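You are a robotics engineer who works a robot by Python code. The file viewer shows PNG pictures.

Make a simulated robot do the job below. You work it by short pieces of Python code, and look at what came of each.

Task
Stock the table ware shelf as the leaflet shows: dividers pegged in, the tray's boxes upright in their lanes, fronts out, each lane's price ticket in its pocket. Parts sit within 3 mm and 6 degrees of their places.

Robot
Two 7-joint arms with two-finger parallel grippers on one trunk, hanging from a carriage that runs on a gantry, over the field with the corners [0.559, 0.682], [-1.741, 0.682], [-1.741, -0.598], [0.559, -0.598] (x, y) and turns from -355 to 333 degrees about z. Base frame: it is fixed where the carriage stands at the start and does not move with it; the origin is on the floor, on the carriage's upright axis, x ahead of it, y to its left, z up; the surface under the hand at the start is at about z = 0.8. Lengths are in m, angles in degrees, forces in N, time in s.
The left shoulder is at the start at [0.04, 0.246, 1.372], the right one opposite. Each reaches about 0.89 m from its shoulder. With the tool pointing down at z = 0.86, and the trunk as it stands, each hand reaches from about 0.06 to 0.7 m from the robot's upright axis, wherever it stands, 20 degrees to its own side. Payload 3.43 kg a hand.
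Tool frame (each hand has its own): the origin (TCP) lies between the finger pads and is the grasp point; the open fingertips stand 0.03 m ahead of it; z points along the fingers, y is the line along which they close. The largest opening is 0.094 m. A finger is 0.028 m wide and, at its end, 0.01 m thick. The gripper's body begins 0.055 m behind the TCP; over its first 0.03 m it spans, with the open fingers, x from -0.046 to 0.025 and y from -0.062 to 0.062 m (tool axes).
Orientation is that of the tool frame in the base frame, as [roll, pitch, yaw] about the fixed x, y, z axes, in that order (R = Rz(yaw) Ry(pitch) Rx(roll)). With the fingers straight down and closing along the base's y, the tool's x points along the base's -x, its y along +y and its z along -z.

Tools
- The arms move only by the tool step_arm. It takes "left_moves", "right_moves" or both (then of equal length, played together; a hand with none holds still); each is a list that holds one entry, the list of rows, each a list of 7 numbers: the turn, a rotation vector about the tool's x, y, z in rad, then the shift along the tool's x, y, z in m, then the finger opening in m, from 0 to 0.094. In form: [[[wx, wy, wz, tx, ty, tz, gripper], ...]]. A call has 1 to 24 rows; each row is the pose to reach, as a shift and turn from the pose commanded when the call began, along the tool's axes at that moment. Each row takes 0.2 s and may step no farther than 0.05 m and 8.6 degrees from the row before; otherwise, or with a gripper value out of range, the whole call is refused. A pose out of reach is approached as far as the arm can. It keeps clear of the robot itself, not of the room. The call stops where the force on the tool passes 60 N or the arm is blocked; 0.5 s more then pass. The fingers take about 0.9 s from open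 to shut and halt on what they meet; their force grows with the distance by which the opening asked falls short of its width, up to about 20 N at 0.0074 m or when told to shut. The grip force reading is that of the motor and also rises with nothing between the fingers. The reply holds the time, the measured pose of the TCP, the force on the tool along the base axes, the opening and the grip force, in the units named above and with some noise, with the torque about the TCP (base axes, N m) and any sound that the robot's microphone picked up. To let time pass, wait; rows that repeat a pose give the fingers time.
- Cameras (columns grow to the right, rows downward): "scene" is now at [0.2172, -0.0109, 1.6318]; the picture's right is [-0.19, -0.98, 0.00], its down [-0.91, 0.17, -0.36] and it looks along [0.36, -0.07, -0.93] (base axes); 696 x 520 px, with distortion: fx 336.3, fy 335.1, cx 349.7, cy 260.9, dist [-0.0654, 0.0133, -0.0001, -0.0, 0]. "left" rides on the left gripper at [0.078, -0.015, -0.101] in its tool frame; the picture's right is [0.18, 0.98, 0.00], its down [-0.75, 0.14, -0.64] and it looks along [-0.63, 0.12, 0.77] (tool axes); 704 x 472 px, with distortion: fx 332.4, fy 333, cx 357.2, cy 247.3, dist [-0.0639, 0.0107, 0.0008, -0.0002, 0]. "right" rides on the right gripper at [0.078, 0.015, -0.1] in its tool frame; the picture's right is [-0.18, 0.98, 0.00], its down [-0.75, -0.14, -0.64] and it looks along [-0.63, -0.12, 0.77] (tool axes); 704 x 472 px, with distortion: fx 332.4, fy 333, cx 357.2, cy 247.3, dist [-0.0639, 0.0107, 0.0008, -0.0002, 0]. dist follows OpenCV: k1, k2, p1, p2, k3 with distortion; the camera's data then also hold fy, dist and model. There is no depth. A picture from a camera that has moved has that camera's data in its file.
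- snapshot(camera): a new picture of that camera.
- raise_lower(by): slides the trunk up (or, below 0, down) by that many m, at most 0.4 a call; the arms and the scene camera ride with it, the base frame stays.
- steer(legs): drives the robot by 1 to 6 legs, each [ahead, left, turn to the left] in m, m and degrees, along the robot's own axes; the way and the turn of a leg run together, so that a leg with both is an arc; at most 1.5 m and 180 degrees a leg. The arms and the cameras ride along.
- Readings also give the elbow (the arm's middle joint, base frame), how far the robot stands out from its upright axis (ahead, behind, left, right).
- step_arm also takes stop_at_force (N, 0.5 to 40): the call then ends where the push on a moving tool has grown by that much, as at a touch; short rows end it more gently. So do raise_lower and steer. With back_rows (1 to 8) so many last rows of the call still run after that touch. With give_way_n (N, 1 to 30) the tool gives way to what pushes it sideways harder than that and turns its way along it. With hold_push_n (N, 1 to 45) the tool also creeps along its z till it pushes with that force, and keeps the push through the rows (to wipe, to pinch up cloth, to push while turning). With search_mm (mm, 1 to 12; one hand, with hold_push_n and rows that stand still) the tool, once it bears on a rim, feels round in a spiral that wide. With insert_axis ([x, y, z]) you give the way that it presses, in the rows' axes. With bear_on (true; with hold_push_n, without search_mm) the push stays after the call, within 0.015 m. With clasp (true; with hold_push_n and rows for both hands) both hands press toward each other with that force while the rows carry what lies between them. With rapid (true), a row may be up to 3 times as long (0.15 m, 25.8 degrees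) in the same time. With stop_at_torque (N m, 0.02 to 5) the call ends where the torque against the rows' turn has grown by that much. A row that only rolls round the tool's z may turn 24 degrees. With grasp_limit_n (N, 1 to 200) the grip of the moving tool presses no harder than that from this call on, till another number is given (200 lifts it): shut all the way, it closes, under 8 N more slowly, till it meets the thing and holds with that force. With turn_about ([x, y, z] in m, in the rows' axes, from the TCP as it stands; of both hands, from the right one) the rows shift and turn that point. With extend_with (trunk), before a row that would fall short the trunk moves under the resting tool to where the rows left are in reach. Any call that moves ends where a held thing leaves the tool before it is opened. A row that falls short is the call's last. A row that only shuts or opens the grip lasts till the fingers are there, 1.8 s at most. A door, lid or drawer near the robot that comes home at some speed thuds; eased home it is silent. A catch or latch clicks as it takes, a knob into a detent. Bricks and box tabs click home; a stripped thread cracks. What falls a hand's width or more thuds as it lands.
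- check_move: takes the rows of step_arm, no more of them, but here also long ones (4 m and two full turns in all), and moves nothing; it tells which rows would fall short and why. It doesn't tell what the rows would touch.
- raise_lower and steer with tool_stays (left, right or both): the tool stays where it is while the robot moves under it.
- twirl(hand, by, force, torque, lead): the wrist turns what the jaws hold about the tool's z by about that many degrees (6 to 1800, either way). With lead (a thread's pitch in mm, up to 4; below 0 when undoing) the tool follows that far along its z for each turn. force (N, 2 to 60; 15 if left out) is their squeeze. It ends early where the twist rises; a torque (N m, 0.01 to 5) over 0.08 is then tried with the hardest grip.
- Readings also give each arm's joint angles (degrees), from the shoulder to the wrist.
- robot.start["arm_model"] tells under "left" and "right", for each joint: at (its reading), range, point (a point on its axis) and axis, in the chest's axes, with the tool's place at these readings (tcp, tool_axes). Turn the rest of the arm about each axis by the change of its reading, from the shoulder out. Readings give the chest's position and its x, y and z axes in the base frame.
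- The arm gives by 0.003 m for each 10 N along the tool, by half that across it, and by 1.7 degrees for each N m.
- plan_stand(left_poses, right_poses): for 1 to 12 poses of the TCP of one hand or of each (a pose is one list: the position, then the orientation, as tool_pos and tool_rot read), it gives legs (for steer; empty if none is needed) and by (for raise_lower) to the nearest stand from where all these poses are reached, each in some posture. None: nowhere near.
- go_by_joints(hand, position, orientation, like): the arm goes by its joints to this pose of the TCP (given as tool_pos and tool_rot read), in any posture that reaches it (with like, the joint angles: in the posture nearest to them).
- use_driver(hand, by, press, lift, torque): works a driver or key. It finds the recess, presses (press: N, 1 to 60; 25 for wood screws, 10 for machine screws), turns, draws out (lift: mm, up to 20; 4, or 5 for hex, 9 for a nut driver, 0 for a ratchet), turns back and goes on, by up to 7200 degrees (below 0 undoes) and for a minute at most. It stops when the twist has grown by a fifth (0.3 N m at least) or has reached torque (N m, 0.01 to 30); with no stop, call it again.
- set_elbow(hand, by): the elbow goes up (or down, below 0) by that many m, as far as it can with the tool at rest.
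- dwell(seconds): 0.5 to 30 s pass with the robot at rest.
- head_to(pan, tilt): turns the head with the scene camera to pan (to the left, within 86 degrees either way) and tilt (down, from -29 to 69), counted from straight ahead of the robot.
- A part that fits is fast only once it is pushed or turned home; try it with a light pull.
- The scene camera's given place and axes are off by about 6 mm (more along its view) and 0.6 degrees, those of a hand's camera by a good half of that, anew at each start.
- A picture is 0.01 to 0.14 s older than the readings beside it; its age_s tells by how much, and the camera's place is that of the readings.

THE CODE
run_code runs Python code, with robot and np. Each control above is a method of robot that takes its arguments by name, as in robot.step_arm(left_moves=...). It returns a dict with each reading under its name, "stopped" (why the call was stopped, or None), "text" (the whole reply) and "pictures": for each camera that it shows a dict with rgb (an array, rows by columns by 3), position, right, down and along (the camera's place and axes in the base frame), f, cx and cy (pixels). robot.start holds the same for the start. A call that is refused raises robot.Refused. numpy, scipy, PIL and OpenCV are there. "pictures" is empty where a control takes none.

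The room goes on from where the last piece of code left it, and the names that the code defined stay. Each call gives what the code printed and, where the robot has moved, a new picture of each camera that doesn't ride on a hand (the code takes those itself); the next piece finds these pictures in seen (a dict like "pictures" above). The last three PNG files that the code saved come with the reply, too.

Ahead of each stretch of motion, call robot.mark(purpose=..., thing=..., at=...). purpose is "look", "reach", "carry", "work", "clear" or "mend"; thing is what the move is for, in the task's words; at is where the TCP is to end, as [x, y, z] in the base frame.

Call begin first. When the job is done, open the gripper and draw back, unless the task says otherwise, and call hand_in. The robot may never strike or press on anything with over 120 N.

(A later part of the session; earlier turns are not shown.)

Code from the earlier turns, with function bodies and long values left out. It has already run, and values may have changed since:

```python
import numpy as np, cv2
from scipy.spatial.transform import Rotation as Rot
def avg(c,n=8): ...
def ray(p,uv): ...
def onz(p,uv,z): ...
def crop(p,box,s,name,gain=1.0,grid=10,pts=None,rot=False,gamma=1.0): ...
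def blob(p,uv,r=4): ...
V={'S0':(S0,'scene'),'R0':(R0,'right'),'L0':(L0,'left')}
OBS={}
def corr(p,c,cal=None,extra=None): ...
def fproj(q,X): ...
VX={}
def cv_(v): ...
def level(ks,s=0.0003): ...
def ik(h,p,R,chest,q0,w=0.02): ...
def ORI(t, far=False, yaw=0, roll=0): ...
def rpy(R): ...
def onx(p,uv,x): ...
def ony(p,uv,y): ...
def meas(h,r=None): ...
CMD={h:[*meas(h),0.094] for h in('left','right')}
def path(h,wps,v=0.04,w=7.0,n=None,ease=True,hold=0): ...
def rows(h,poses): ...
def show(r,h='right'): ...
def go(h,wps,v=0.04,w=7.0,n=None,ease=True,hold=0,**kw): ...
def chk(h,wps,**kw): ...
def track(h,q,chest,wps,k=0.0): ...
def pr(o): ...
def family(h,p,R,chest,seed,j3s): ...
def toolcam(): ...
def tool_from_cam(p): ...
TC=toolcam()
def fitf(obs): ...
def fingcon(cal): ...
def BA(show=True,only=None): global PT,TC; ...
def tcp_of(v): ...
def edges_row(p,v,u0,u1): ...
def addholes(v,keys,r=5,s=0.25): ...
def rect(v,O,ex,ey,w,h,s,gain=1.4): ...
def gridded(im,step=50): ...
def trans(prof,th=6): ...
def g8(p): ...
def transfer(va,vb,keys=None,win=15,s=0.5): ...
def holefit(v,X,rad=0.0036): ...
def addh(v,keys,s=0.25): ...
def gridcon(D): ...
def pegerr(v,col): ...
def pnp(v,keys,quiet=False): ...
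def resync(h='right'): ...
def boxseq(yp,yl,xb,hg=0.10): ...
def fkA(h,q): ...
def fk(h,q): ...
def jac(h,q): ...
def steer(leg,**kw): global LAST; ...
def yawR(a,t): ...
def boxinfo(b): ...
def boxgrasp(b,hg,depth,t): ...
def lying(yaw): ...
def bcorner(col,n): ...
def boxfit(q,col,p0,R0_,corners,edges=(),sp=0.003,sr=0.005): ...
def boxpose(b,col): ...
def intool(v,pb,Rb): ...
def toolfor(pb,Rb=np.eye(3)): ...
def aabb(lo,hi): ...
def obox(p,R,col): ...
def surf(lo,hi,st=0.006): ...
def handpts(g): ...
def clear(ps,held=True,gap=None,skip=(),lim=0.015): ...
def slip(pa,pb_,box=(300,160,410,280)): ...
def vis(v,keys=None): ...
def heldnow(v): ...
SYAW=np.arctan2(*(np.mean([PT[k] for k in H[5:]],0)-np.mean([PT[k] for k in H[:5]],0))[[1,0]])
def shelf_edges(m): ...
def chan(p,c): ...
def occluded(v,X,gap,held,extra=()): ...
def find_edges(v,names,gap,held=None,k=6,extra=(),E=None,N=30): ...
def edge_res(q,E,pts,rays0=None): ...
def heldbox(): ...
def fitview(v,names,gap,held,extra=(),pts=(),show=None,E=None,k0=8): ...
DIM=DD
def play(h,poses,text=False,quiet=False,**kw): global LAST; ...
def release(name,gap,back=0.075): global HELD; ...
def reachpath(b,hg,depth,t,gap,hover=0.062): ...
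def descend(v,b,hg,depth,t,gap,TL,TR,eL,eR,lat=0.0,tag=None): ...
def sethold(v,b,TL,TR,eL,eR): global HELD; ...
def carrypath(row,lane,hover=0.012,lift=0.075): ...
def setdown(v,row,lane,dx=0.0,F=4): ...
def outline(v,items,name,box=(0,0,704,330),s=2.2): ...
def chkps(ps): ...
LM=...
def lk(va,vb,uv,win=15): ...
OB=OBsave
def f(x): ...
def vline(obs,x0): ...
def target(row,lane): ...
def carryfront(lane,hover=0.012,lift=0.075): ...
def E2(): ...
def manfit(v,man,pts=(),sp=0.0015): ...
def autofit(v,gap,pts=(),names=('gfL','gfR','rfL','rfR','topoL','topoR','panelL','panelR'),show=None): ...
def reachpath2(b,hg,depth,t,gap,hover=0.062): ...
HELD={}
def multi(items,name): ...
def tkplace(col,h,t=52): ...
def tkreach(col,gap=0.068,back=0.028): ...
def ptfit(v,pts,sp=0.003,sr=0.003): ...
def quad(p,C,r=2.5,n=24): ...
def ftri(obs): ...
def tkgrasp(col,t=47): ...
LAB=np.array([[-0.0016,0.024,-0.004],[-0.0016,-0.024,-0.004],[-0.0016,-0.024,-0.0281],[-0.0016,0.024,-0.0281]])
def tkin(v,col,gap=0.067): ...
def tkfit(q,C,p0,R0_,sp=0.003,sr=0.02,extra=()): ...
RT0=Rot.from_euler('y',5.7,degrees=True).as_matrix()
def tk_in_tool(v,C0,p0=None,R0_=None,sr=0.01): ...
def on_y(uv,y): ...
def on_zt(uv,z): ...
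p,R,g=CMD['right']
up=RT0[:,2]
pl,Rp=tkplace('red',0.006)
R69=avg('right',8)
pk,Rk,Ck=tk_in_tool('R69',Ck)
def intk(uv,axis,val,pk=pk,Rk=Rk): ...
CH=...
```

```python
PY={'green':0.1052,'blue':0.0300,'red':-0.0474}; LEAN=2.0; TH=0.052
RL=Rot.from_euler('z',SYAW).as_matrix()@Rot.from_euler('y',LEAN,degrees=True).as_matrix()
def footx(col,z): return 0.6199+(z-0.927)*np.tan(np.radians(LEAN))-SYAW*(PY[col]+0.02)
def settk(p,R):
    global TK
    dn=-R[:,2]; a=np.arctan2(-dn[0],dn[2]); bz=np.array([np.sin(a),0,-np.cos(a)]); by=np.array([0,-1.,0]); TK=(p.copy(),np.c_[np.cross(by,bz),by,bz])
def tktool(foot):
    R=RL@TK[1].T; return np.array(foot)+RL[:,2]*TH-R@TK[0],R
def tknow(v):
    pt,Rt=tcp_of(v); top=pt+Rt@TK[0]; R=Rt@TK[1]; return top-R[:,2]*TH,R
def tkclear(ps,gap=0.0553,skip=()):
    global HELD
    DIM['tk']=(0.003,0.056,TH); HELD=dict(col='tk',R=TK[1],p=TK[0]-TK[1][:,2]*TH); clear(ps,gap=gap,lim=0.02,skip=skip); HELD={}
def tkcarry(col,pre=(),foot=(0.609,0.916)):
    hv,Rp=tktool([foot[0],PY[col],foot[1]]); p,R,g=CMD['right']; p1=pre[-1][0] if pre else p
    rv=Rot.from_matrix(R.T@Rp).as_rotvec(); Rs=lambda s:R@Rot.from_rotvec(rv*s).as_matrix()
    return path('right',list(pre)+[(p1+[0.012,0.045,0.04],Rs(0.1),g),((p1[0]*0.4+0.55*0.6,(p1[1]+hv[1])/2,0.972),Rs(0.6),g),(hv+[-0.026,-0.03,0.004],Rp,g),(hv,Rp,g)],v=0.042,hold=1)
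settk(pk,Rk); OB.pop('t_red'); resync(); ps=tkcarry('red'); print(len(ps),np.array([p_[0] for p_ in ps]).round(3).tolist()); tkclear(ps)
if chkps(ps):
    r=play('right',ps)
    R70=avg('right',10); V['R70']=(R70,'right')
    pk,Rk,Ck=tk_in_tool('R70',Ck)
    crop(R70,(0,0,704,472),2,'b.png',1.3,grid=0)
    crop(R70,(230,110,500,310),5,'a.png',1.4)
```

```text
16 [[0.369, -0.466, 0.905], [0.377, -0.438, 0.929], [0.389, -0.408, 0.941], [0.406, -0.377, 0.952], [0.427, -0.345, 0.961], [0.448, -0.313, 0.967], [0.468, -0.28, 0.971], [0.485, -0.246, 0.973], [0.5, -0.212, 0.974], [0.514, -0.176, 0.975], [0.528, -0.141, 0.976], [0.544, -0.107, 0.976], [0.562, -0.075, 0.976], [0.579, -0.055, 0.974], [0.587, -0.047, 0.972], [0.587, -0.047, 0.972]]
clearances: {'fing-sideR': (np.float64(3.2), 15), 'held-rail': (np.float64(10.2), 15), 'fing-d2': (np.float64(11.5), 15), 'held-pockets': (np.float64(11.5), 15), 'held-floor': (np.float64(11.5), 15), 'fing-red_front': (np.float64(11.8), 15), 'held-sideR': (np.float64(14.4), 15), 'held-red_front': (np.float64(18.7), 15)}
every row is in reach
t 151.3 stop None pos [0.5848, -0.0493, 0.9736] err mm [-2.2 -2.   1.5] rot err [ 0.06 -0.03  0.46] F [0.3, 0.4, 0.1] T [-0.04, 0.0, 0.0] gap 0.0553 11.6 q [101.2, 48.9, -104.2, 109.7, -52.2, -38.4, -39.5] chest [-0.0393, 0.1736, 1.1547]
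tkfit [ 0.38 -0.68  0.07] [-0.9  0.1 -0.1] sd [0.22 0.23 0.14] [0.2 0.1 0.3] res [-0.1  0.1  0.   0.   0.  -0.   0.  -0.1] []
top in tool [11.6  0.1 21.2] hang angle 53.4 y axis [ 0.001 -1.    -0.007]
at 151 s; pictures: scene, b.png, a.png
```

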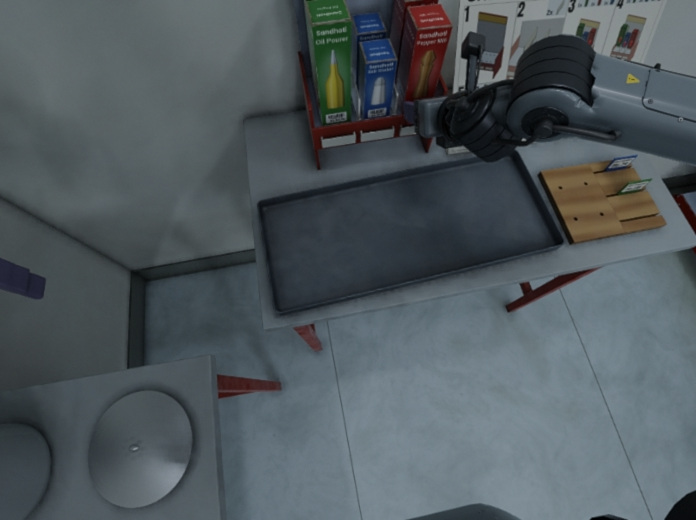

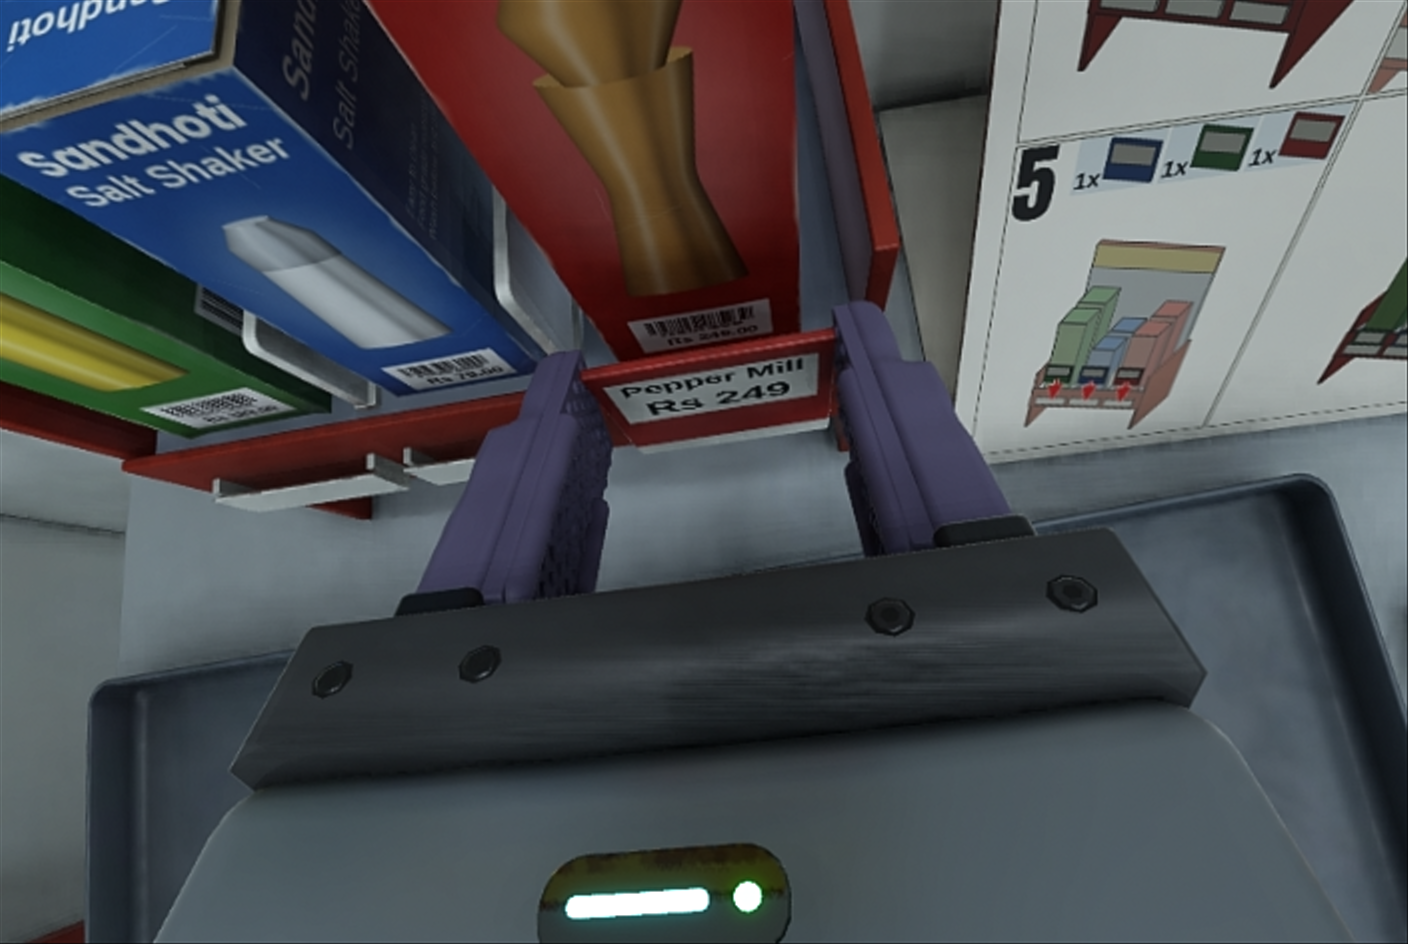

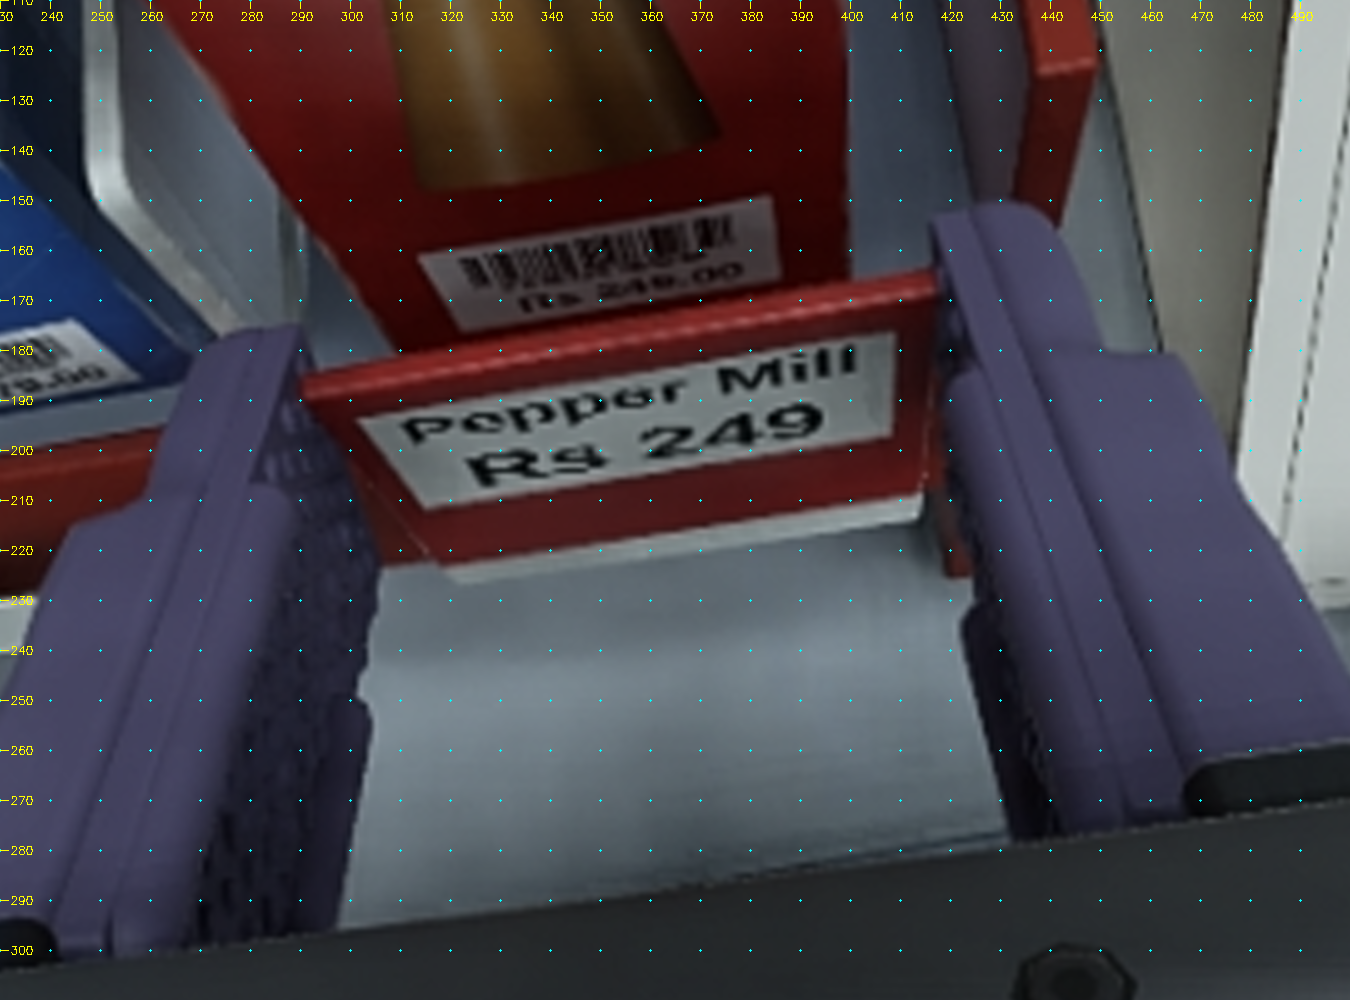

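```python
PK={}
for c,cn in(('r','red'),('b','blue'),('g','green')):
    for s,sg in(('L',1),('R',-1)):
        y=PY[cn]; dx=-SYAW*(y+sg*0.031+0.02)
        PK[c+s+'_bi']=np.array([0.6219+dx,y+sg*0.0297,0.9041]); PK[c+s+'_bo']=np.array([0.6219+dx,y+sg*0.0322,0.9041])
        PK[c+s+'_fi']=np.array([0.6169+dx,y+sg*0.0297,0.9041]); PK[c+s+'_fo']=np.array([0.6169+dx,y+sg*0.0322,0.9041])
        PK[c+s+'_lip']=np.array([0.6143+dx,y+sg*0.0322,0.9041]); PK[c+s+'_bot']=np.array([0.6143+dx,y+sg*0.0322,0.8827])
P=fproj(cv_('R70'),np.array(list(PK.values())+[LM['wallR'],LM['wallR']+[0,0.006,0],LM['bf_fTR']]))
print({k:p_.round(1).tolist() for k,p_ in zip(list(PK)+['wallRo','wallRi','bf'],P) if k[0]!='r' or 'bot' in k})
crop(R70,(95,210,250,270),9.5,'a.png',1.4,pts=P)
multi([(R70,(295,190,435,235),10,1.6),(R70,(400,105,470,150),10,1.6)],'b.png')
```

```text
{'rL_bot': [323.2, 227.0], 'rR_bot': [415.6, 213.8], 'bL_bi': [207.1, 223.9], 'bL_bo': [203.8, 224.5], 'bL_fi': [207.2, 231.1], 'bL_fo': [203.8, 231.6], 'bL_lip': [203.8, 235.3], 'bL_bot': [220.7, 242.0], 'bR_bi': [291.2, 210.8], 'bR_bo': [294.9, 210.2], 'bR_fi': [291.7, 218.1], 'bR_fo': [295.4, 217.5], 'bR_lip': [295.7, 221.4], 'bR_bot': [305.3, 229.6], 'gL_bi': [112.0, 239.4], 'gL_bo': [109.0, 239.8], 'gL_fi': [111.6, 246.2], 'gL_fo': [108.7, 246.6], 'gL_lip': [108.5, 250.2], 'gL_bot': [131.6, 255.3], 'gR_bi': [186.1, 227.3], 'gR_bo': [189.4, 226.8], 'gR_fi': [186.0, 234.4], 'gR_fo': [189.4, 233.9], 'gR_lip': [189.3, 237.6], 'gR_bot': [207.2, 244.0], 'wallRo': [450.5, 125.1], 'wallRi': [436.7, 127.3], 'bf': [124.9, 35.3]}
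at 151 s; pictures: a.png, b.png
```

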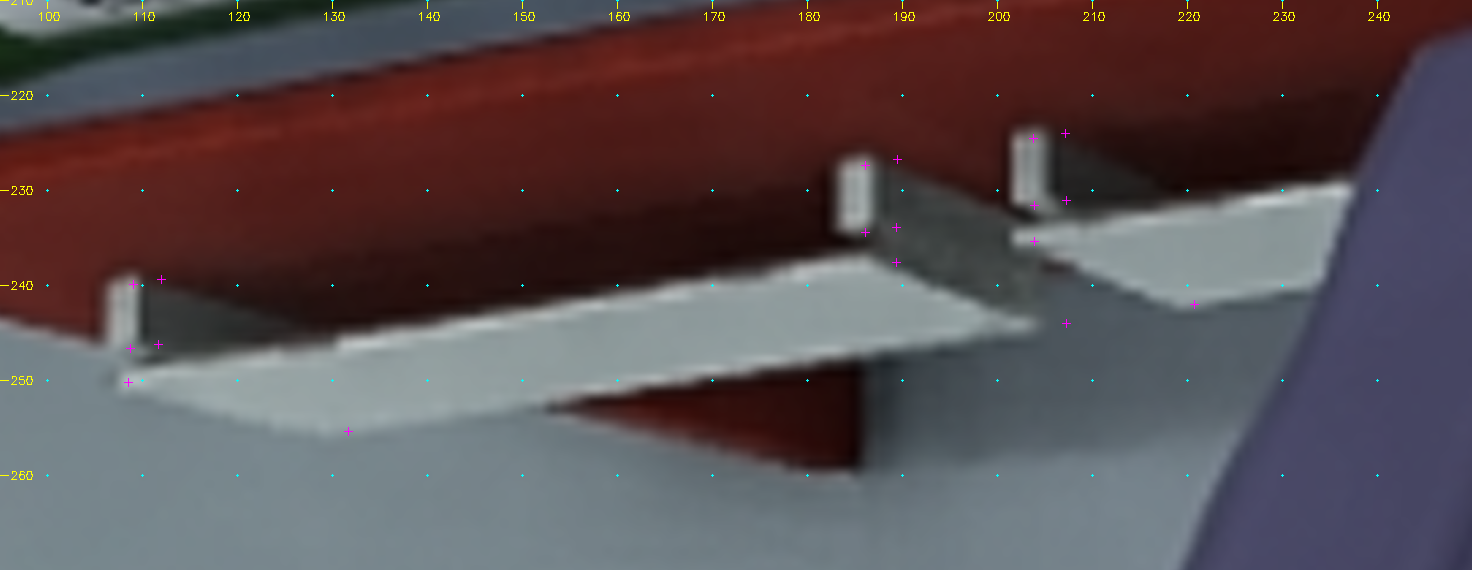

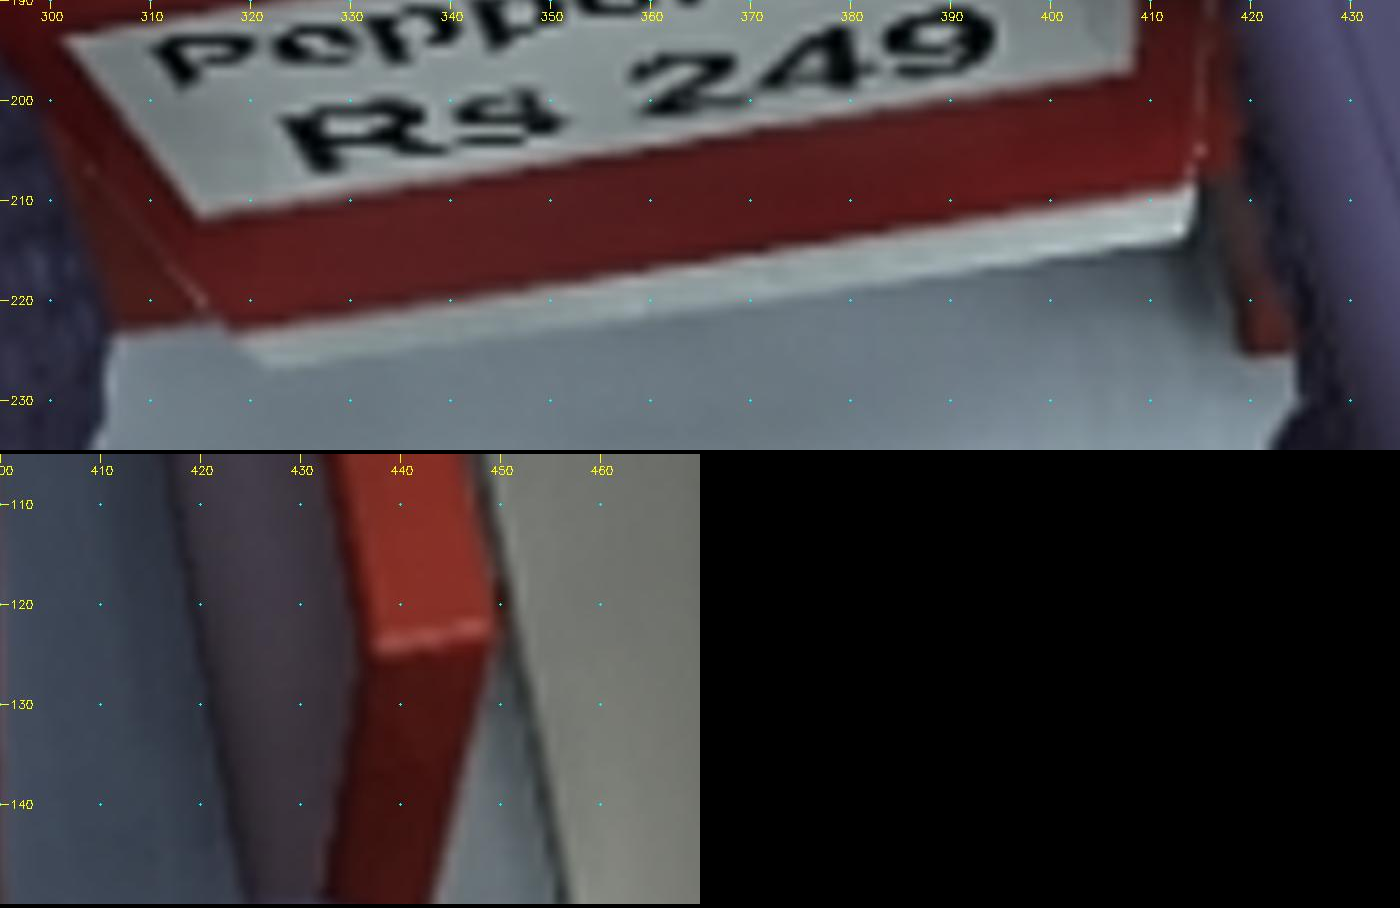

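```python
for c in'rbg':
    for s in'LR': PK[c+s+'_c']=(PK[c+s+'_bi']+PK[c+s+'_fo'])/2
PK['wallRo']=LM['wallR']; PK['wallRi']=LM['wallR']+[0,0.006,0]
O70={'gL_c':((108,242.8),0.4),'gR_c':((185.1,230.5),0.4),'bL_c':((203.4,227.6),0.4),'gL_bot':((129.5,255.6),0.8),'gR_bot':((204.5,244),0.8),'bL_bot':((219,242.4),0.8),'rL_bot':((321.5,227),0.6),'rR_bot':((413.5,213.7),0.6),'wallRo':((449.6,122.3),1.0),'wallRi':((436,124.6),1.0)}
ptfit('R70',[(PK[k],uv,s_) for k,(uv,s_) in O70.items()],sr=0.002)
ft,Rw=tknow('R70'); print('foot',ft.round(4),'err',((ft-[footx('red',ft[2]),PY['red'],0.904])*1000).round(1),rpy(Rw))
q=cv_('R70'); print(onx(q,[(117,33.5)],0.6339), onz(q,[(117,33.5)],1.036))
```

```text
ptfit R70 [ 0.05 -0.02  0.03] [-0.1 -0.7 -1.6] sd [0.5 0.4 0.5] res [-0.7  0.4  0.7 -0.2 -0.4 -0.1 -0.2 -0.3  0.8 -0.1 -0.4 -0.6  0.4 -0.4
  2.  -0.6 -0.3  1.1 -0.7  1. ]
foot [ 0.6063 -0.0495  0.9176] err [-13.3  -2.1  13.6] [0.06624649 1.84698875 0.30109444]
[[0.6339     0.00526396 1.03562919]] [[0.63341697 0.0048732  1.036     ]]
at 151 s; pictures: none, as the robot has not moved
```

```python
def tkover(v,col,z=0.9075,dx=-0.0008,ky=1.0):
    ft,Rw=tknow(v); d=np.array([footx(col,z)+dx,PY[col],z])-ft; d[1]*=ky; resync(); p,R,g=CMD['right']; print('move',(d*1000).round(1))
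    return play('right',[(p+d*np.array(s),R,g) for s in((0.35,0.5,0.2),(0.75,0.9,0.55),(0.95,1,0.85),(1,1,1),(1,1,1))],stop_at_force=3,quiet=True)
r=tkover('R70','red')
R71=avg('right',10); V['R71']=(R71,'right')
pk,Rk,Ck=tk_in_tool('R71',Ck)
P=fproj(cv_('R71'),np.array([PK[k] for k in O70])); print(dict(zip(O70,P.round(1).tolist())))
crop(R71,(75,225,240,295),9,'a.png',1.4,pts=P)
multi([(R71,(290,180,435,250),10,1.6),(R71,(410,115,480,170),10,1.6)],'b.png')
```

```text
move [ 12.1   2.1 -10.1]
t 152.6 stop None pos [0.5968, -0.0446, 0.9633] err mm [-0.1  2.6 -0.2] rot err [ 0.06 -0.03  0.46] F [0.3, 0.9, -0.4] T [0.0, 0.0, 0.01] gap 0.0553 11.0 q [101.8, 46.9, -106.5, 107.1, -49.7, -37.6, -40.2] chest [-0.0385, 0.1736, 1.1498]
tkfit [ 0.39 -0.67  0.09] [-0.9  0.1 -0.1] sd [0.22 0.23 0.14] [0.2 0.1 0.3] res [-0.1  0.   0.   0.1  0.  -0.   0.  -0.1] []
top in tool [11.6  0.1 21.2] hang angle 53.4 y axis [ 0.002 -1.    -0.007]
{'gL_c': [99.4, 254.8], 'gR_c': [181.3, 242.4], 'bL_c': [200.2, 239.6], 'gL_bot': [122.7, 266.9], 'gR_bot': [202.5, 255.7], 'bL_bot': [216.7, 253.7], 'rL_bot': [325.8, 238.6], 'rR_bot': [424.4, 225.1], 'wallRo': [469.1, 133.7], 'wallRi': [453.7, 136.1]}
at 153 s; pictures: scene, a.png, b.png
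```

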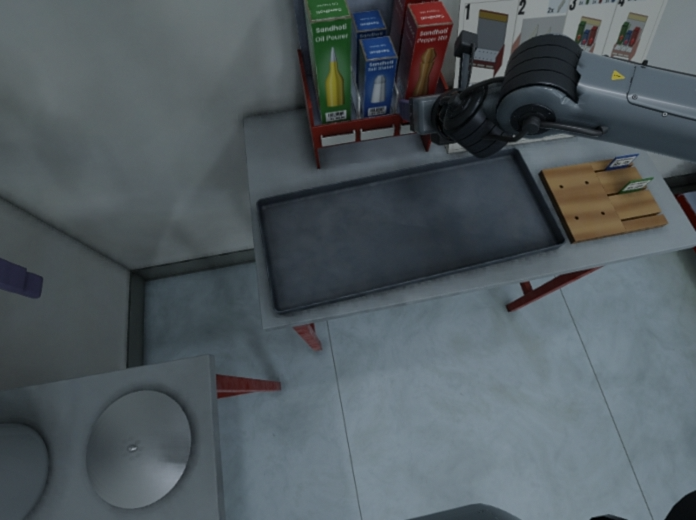

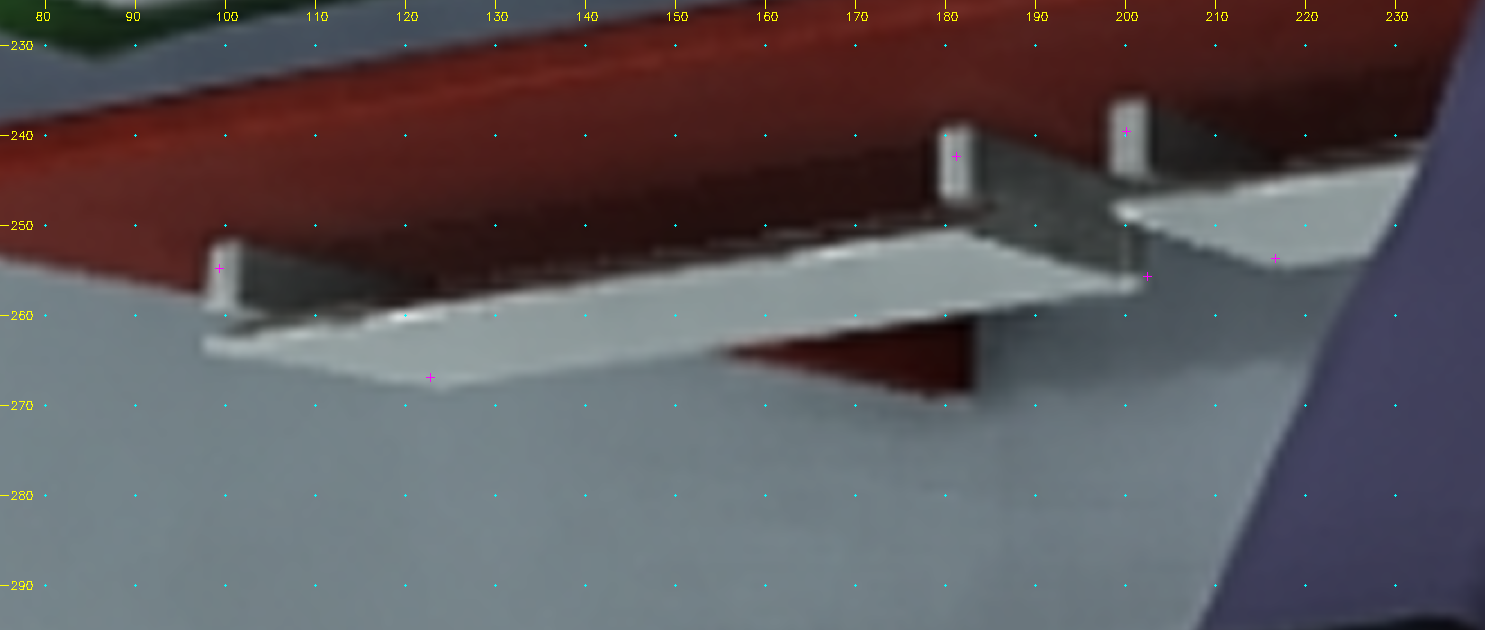

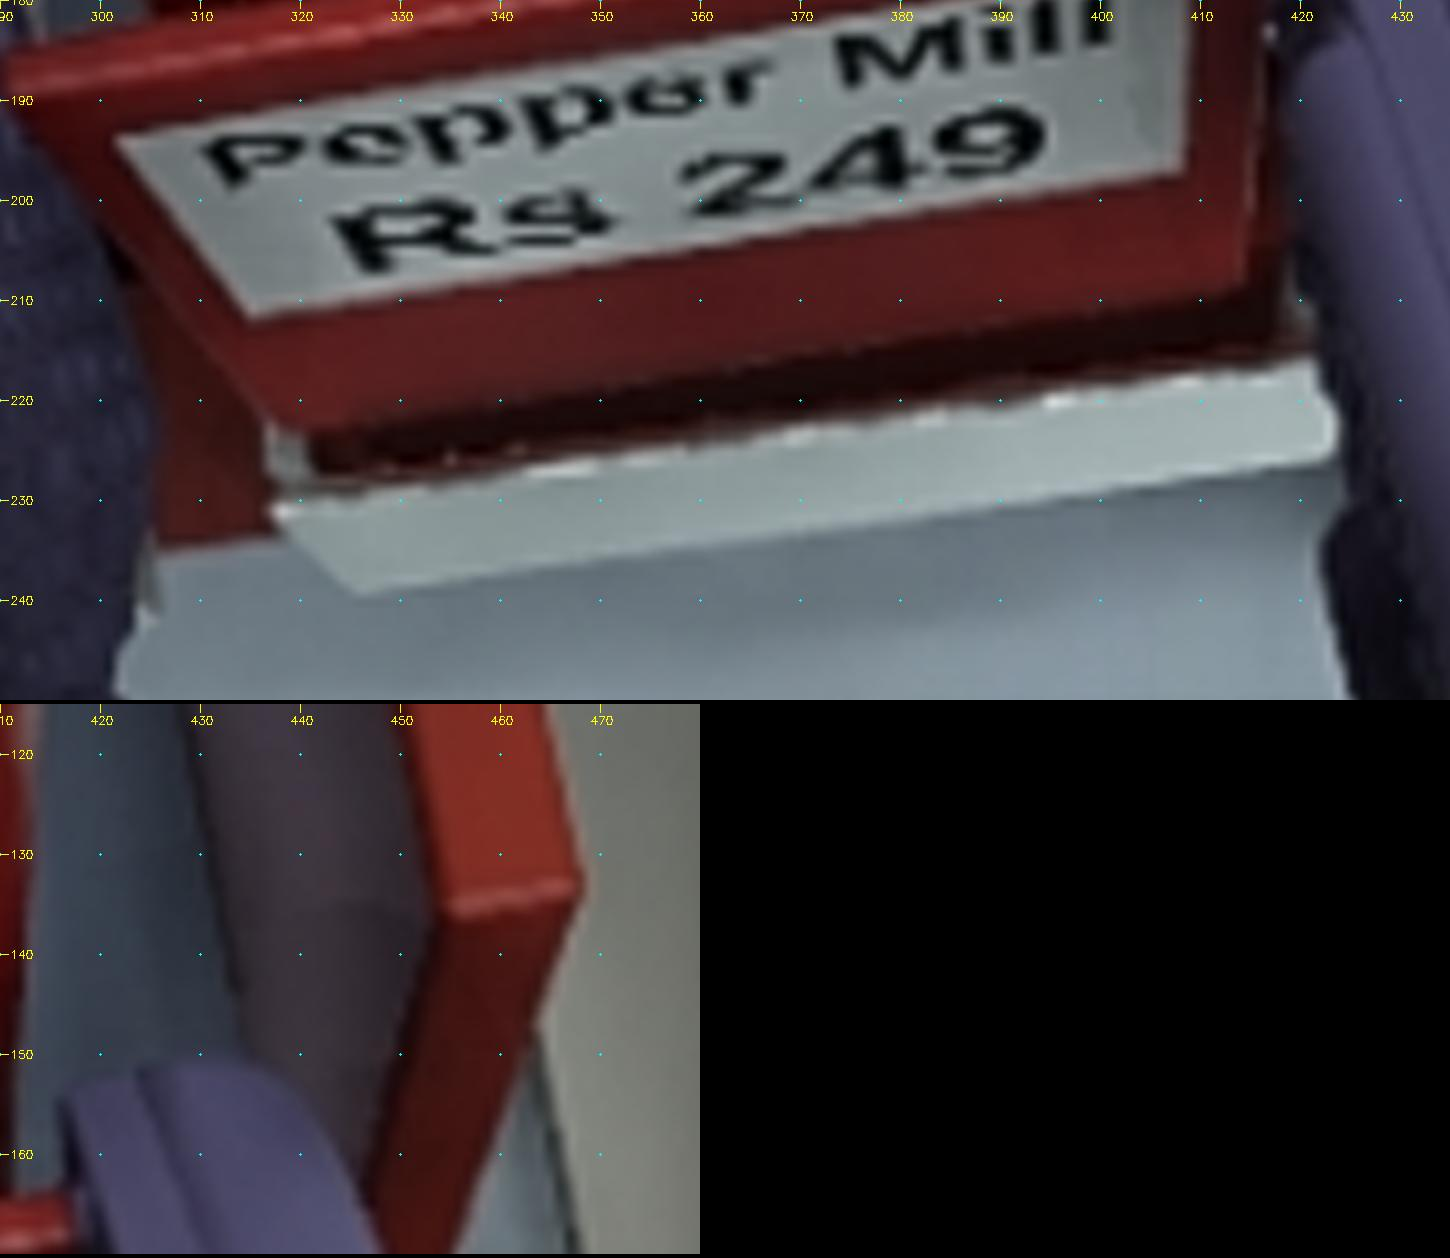

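```python
O71={'gL_c':((99.8,255.7),0.4),'gR_c':((181.3,243),0.4),'bL_c':((200.4,240.3),0.4),'gL_bot':((122.7,268.3),0.8),'gR_bot':((202,257),0.8),'bL_bot':((216.7,255),0.8),'rL_bot':((325.7,239.7),0.6),'rL_lip':((316.7,231),0.6),'rL_fi':((320.5,227.2),0.8),'rR_lip':((421.3,216.3),0.8),'wallRo':((468.6,132.6),1.0),'wallRi':((453.8,135.3),1.0)}
ptfit('R71',[(PK[k],uv,s_) for k,(uv,s_) in O71.items()],sr=0.002)
ft,Rw=tknow('R71'); print('foot',ft.round(4),'err',((ft-[footx('red',ft[2]),PY['red'],0.904])*1000).round(1),rpy(Rw))
q=cv_('R71'); print(onz(q,[(318,223),(414,208.3)],ft[2]).round(4))
```

```text
ptfit R71 [ 0.09 -0.05  0.08] [-0.  -0.3  0.1] sd [0.6 0.4 0.5] res [-0.6 -0.  -0.1  0.5 -0.7  0.1  0.2 -0.6  0.6 -0.7 -0.  -0.7 -0.1 -0.9
  1.2  0.4  0.8 -0.9  6.4 -0.6 -0.3  1.7 -0.8  1.3]
foot [ 0.618  -0.0454  0.9077] err [-1.2  2.   3.7] [0.02587933 1.7832074  0.36624876]
[[ 0.6182 -0.0168  0.9077]
 [ 0.6186 -0.073   0.9077]]
at 153 s; pictures: none, as the robot has not moved
```

```python
def trackpk(va,vb,O,win=11):
    ks=list(O); P=fproj(cv_(vb),np.array([PK[k] for k in ks])); U=np.array([O[k][0] for k in ks],np.float32)
    a=np.clip(V[va][0]['rgb'].mean(2)*1.5,0,255).astype(np.uint8); b=np.clip(V[vb][0]['rgb'].mean(2)*1.5,0,255).astype(np.uint8)
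    U2,st,er=cv2.calcOpticalFlowPyrLK(a,b,U.reshape(-1,1,2),P.astype(np.float32).reshape(-1,1,2).copy(),winSize=(win,win),maxLevel=1,flags=cv2.OPTFLOW_USE_INITIAL_FLOW,criteria=(3,50,0.001))
    return {k:(tuple(u),O[k][1]) for k,u,s_,p_ in zip(ks,U2.reshape(-1,2),st.ravel(),P) if s_ and np.linalg.norm(u-p_)<7}
def tkstate(v,O,col):
    ptfit(v,[(PK[k],uv,s_) for k,(uv,s_) in O.items()],sr=0.002)
    ft,Rw=tknow(v); e=ft-[footx(col,ft[2]),PY[col],0.904]; print('foot',ft.round(4),'err',(e*1000).round(1),rpy(Rw).round(2)); return e
resync(); p,R,g=CMD['right']; d=np.array([0.0008,-0.0018,-0.0012])
r=play('right',[(p+d*0.7,R,g),(p+d,R,g),(p+d,R,g)],stop_at_force=3,quiet=True)
R72=avg('right',10); V['R72']=(R72,'right')
O71.pop('rR_lip'); O71.pop('rL_fi'); O72=trackpk('R71','R72',O71); e=tkstate('R72',O72,'red')
crop(R72,(290,180,435,250),10,'b.png',1.6,pts=[u for u,_ in O72.values()])
```

```text
t 153.8 stop stopped in row 3 (right hand): the force on the tool changed by as much as was asked; the commanded pose now lies on the row's line, as far along as the tool got pos [0.5981, -0.0458, 0.9638] err mm [0.5 0.6 1.7] rot err [ 0.   -0.13  0.28] F [-0.7, 0.5, -1.5] T [0.0, 0.05, -0.05] gap 0.0553 11.5 q [101.7, 47.0, -106.5, 106.7, -49.4, -37.4, -40.6] chest [-0.0386, 0.1736, 1.1498]
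ptfit R72 [ 0.06 -0.03  0.02] [-0.9  0.3 -0.9] sd [0.5 0.4 0.5] res [-1.   0.8 -0.2  0.1 -0.6 -0.1  1.1 -0.8  2.4 -0.6  0.4 -0.8  0.2 -1.7
  1.5  0.1  0.1  0.7 -0.5  0.5]
foot [ 0.6191 -0.0469  0.9063] err [-0.   0.5  2.3] [0.02 1.91 0.2 ]
at 154 s; pictures: scene, b.png
```

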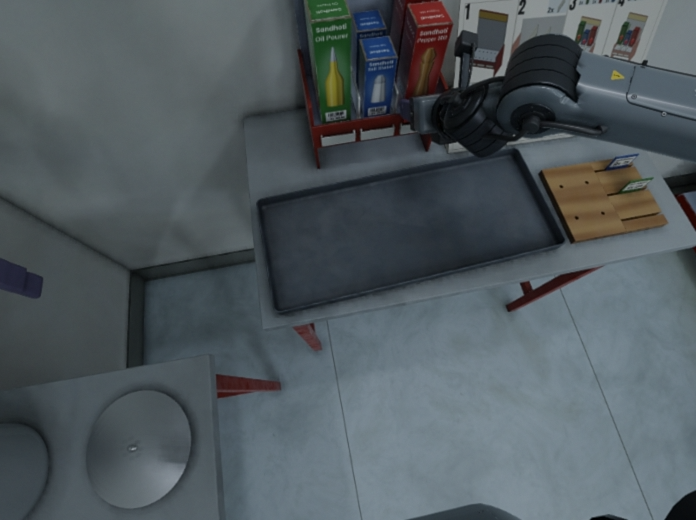

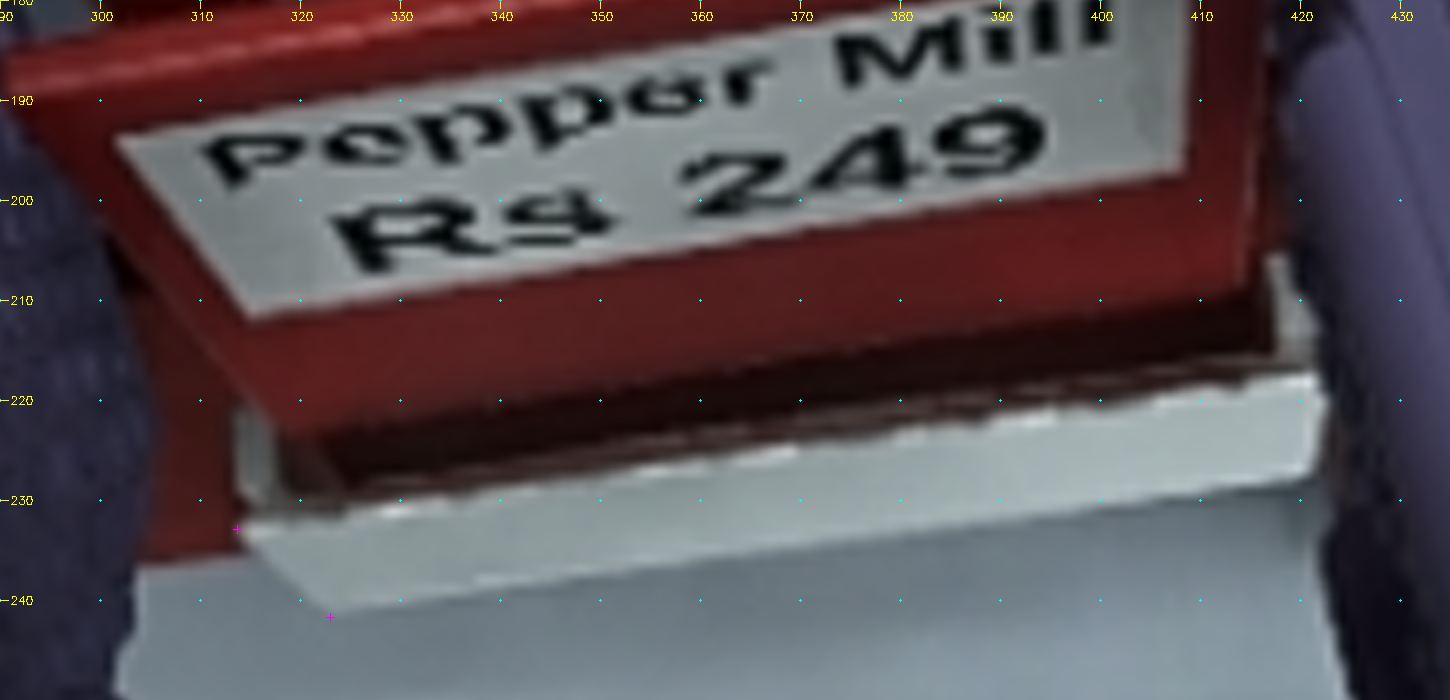

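```python
def tkinsert(e,dx=-0.0003,depth=0.0137,dy=None):
    resync(); p,R,g=CMD['right']; h=e[2]+depth; d=np.array([-e[0]+dx-h*np.tan(np.radians(LEAN)),-e[1] if dy is None else dy,-h]); n=int(np.ceil(h/0.003))
    print('move',(d*1000).round(1))
    ps=[(p+[(-e[0]+dx)*min(1,i/1.5)-h*i/n*np.tan(np.radians(LEAN)),d[1]*min(1,i/1.5),-h*i/n],R,g) for i in range(1,n+1)]
    return play('right',ps+[ps[-1]],stop_at_force=4.5,quiet=True)
r=tkinsert(e)
R73=avg('right',10); V['R73']=(R73,'right')
pk,Rk,Ck=tk_in_tool('R73',Ck)
O73=trackpk('R72','R73',O72); e=tkstate('R73',O73,'red')
crop(R73,(260,130,480,270),6.5,'b.png',1.6,pts=[u for u,_ in O73.values()])
```

```text
move [ -0.8  -0.5 -16. ]
t 155.4 stop None pos [0.5975, -0.048, 0.9461] err mm [ 0.2 -1.7 -1.7] rot err [ 0.   -0.13  0.48] F [0.5, 0.8, -0.7] T [-0.02, 0.0, -0.03] gap 0.0553 11.3 q [100.0, 47.3, -107.4, 106.8, -46.8, -38.8, -42.1] chest [-0.0383, 0.1736, 1.1498]
tkfit [ 0.4  -0.66  0.08] [-0.9  0.1 -0. ] sd [0.22 0.23 0.14] [0.2 0.1 0.3] res [-0.1  0.   0.   0.1 -0.  -0.1  0.1 -0.1] []
top in tool [11.6  0.1 21.3] hang angle 53.4 y axis [ 0.001 -1.    -0.007]
ptfit R73 [ 0.02  0.01 -0.01] [-1.3 -0.8 -1.7] sd [0.4 0.4 0.4] res [-0.8  0.7  0.5  0.1  0.1 -0.3  1.7 -0.3  1.4 -0.7  0.3 -0.8 -1.9 -0.6
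 -9.1  3.   0.7  0.   0.1 -0.1]
foot [ 0.6182 -0.0479  0.8902] err [ -0.4  -0.5 -13.8] [-0.01  1.71  0.22]
at 155 s; pictures: scene, b.png
```

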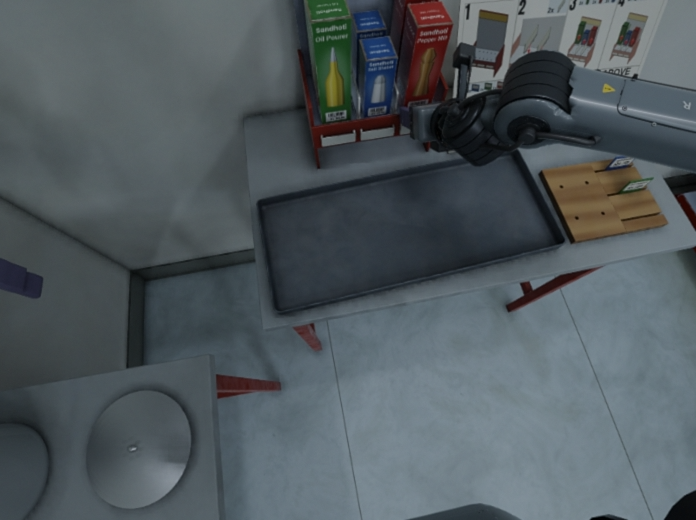

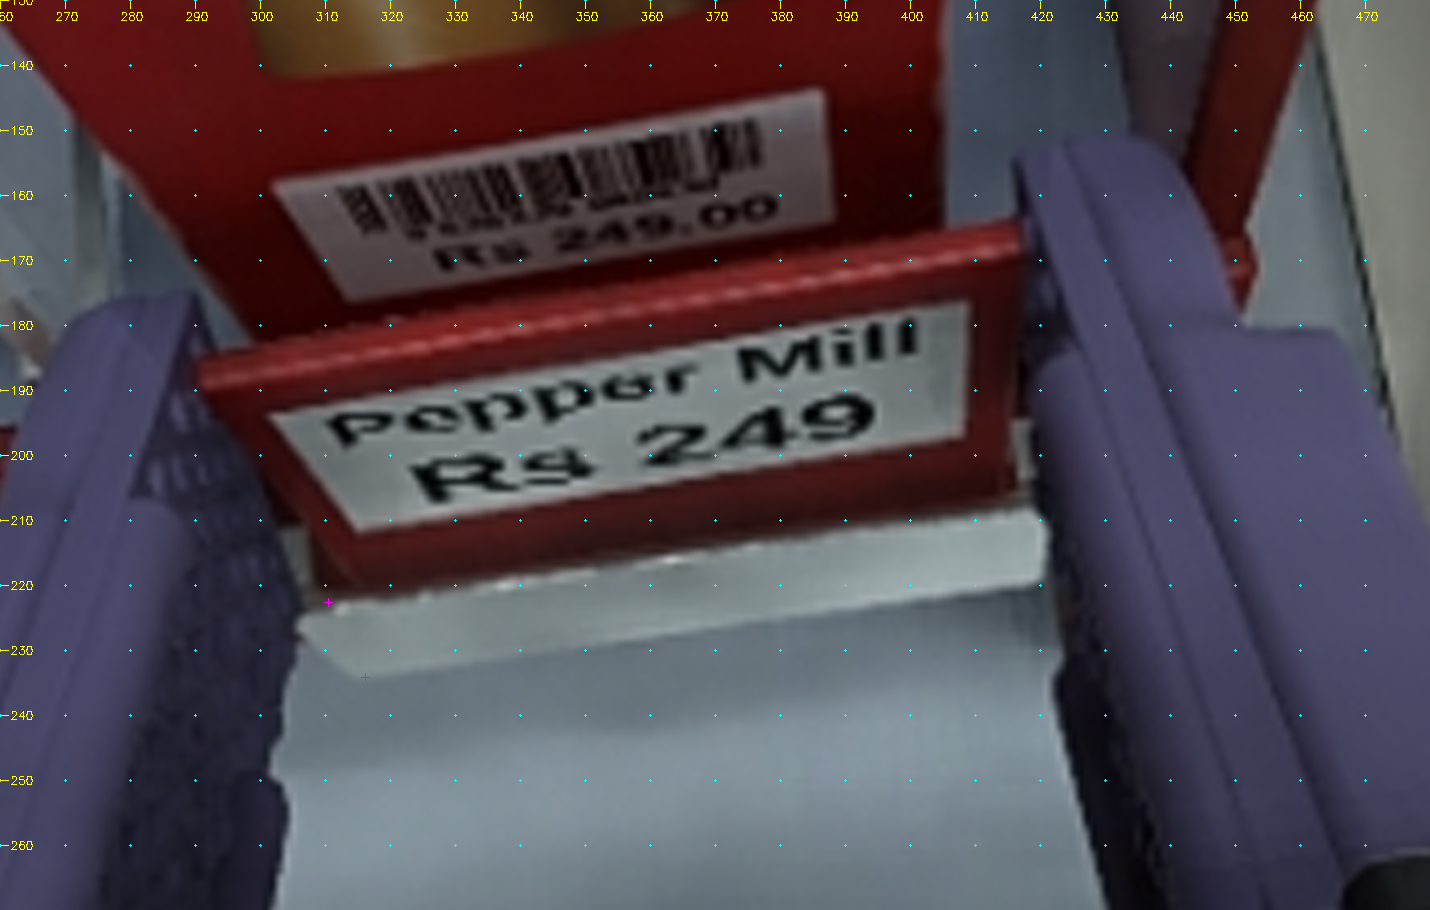

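```python
resync(); p,R,g=CMD['right']
robot.mark(purpose='clear',thing='red price ticket (Pepper Mill)',at=(p+[-0.03,0,0.025]).tolist())
r=play('right',[(p,R,0.0592)])
R74=avg('right',10); V['R74']=(R74,'right')
O73.pop('rL_lip',None); O74=trackpk('R73','R74',O73); ptfit('R74',[(PK[k],uv,s_) for k,(uv,s_) in O74.items()],sr=0.002)
def tkseat(v,col,C0=None,show=True):
    q=cv_(v); top=np.array([0.6203,PY[col],0.937]); P=fproj(q,top+LAB@RL.T) if C0 is None else C0
    C=quad(V[v][0],P,r=3.5); C=quad(V[v][0],C); p_,R_=tkfit(q,C,top,RL,sp=0.005,sr=0.05); print(col,'top',p_.round(4),'foot',(p_-R_[:,2]*TH).round(4),'rpy',rpy(R_).round(1)); return p_,R_,C
a=tkseat('R74','red')
crop(R74,(260,130,480,270),6.5,'b.png',1.6,pts=a[2])
```

```text
t 156.4 stop None pos [0.5966, -0.0482, 0.945] err mm [-0.9 -0.2 -1.1] rot err [ 0.   -0.13  0.48] F [0.2, -0.1, -0.1] T [0.0, -0.03, 0.01] gap 0.0593 0.1 q [100.0, 47.3, -107.3, 106.7, -46.8, -38.8, -42.1] chest [-0.0384, 0.1739, 1.1498]
ptfit R74 [ 0.03 -0.01 -0.01] [-1.   0.1 -2.5] sd [0.4 0.4 0.4] res [-0.8  0.7  0.3  0.1 -0.2  0.1  1.1 -0.4  1.1 -0.7  0.5 -0.6 -1.3 -0.5
  0.6  0.3 -0.3  0.2]
tkfit [ 0.22  0.32 -0.16] [-0.   0.6 -2.2] sd [0.24 0.25 0.16] [0.2 0.1 0.3] res [-0.  -0.1  0.   0.1 -0.  -0.1  0.   0.1] []
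red top [ 0.6203 -0.0468  0.9348] foot [ 0.6182 -0.0466  0.8829] rpy [ 0.2  2.3 -0.2]
at 156 s; pictures: scene, b.png
```

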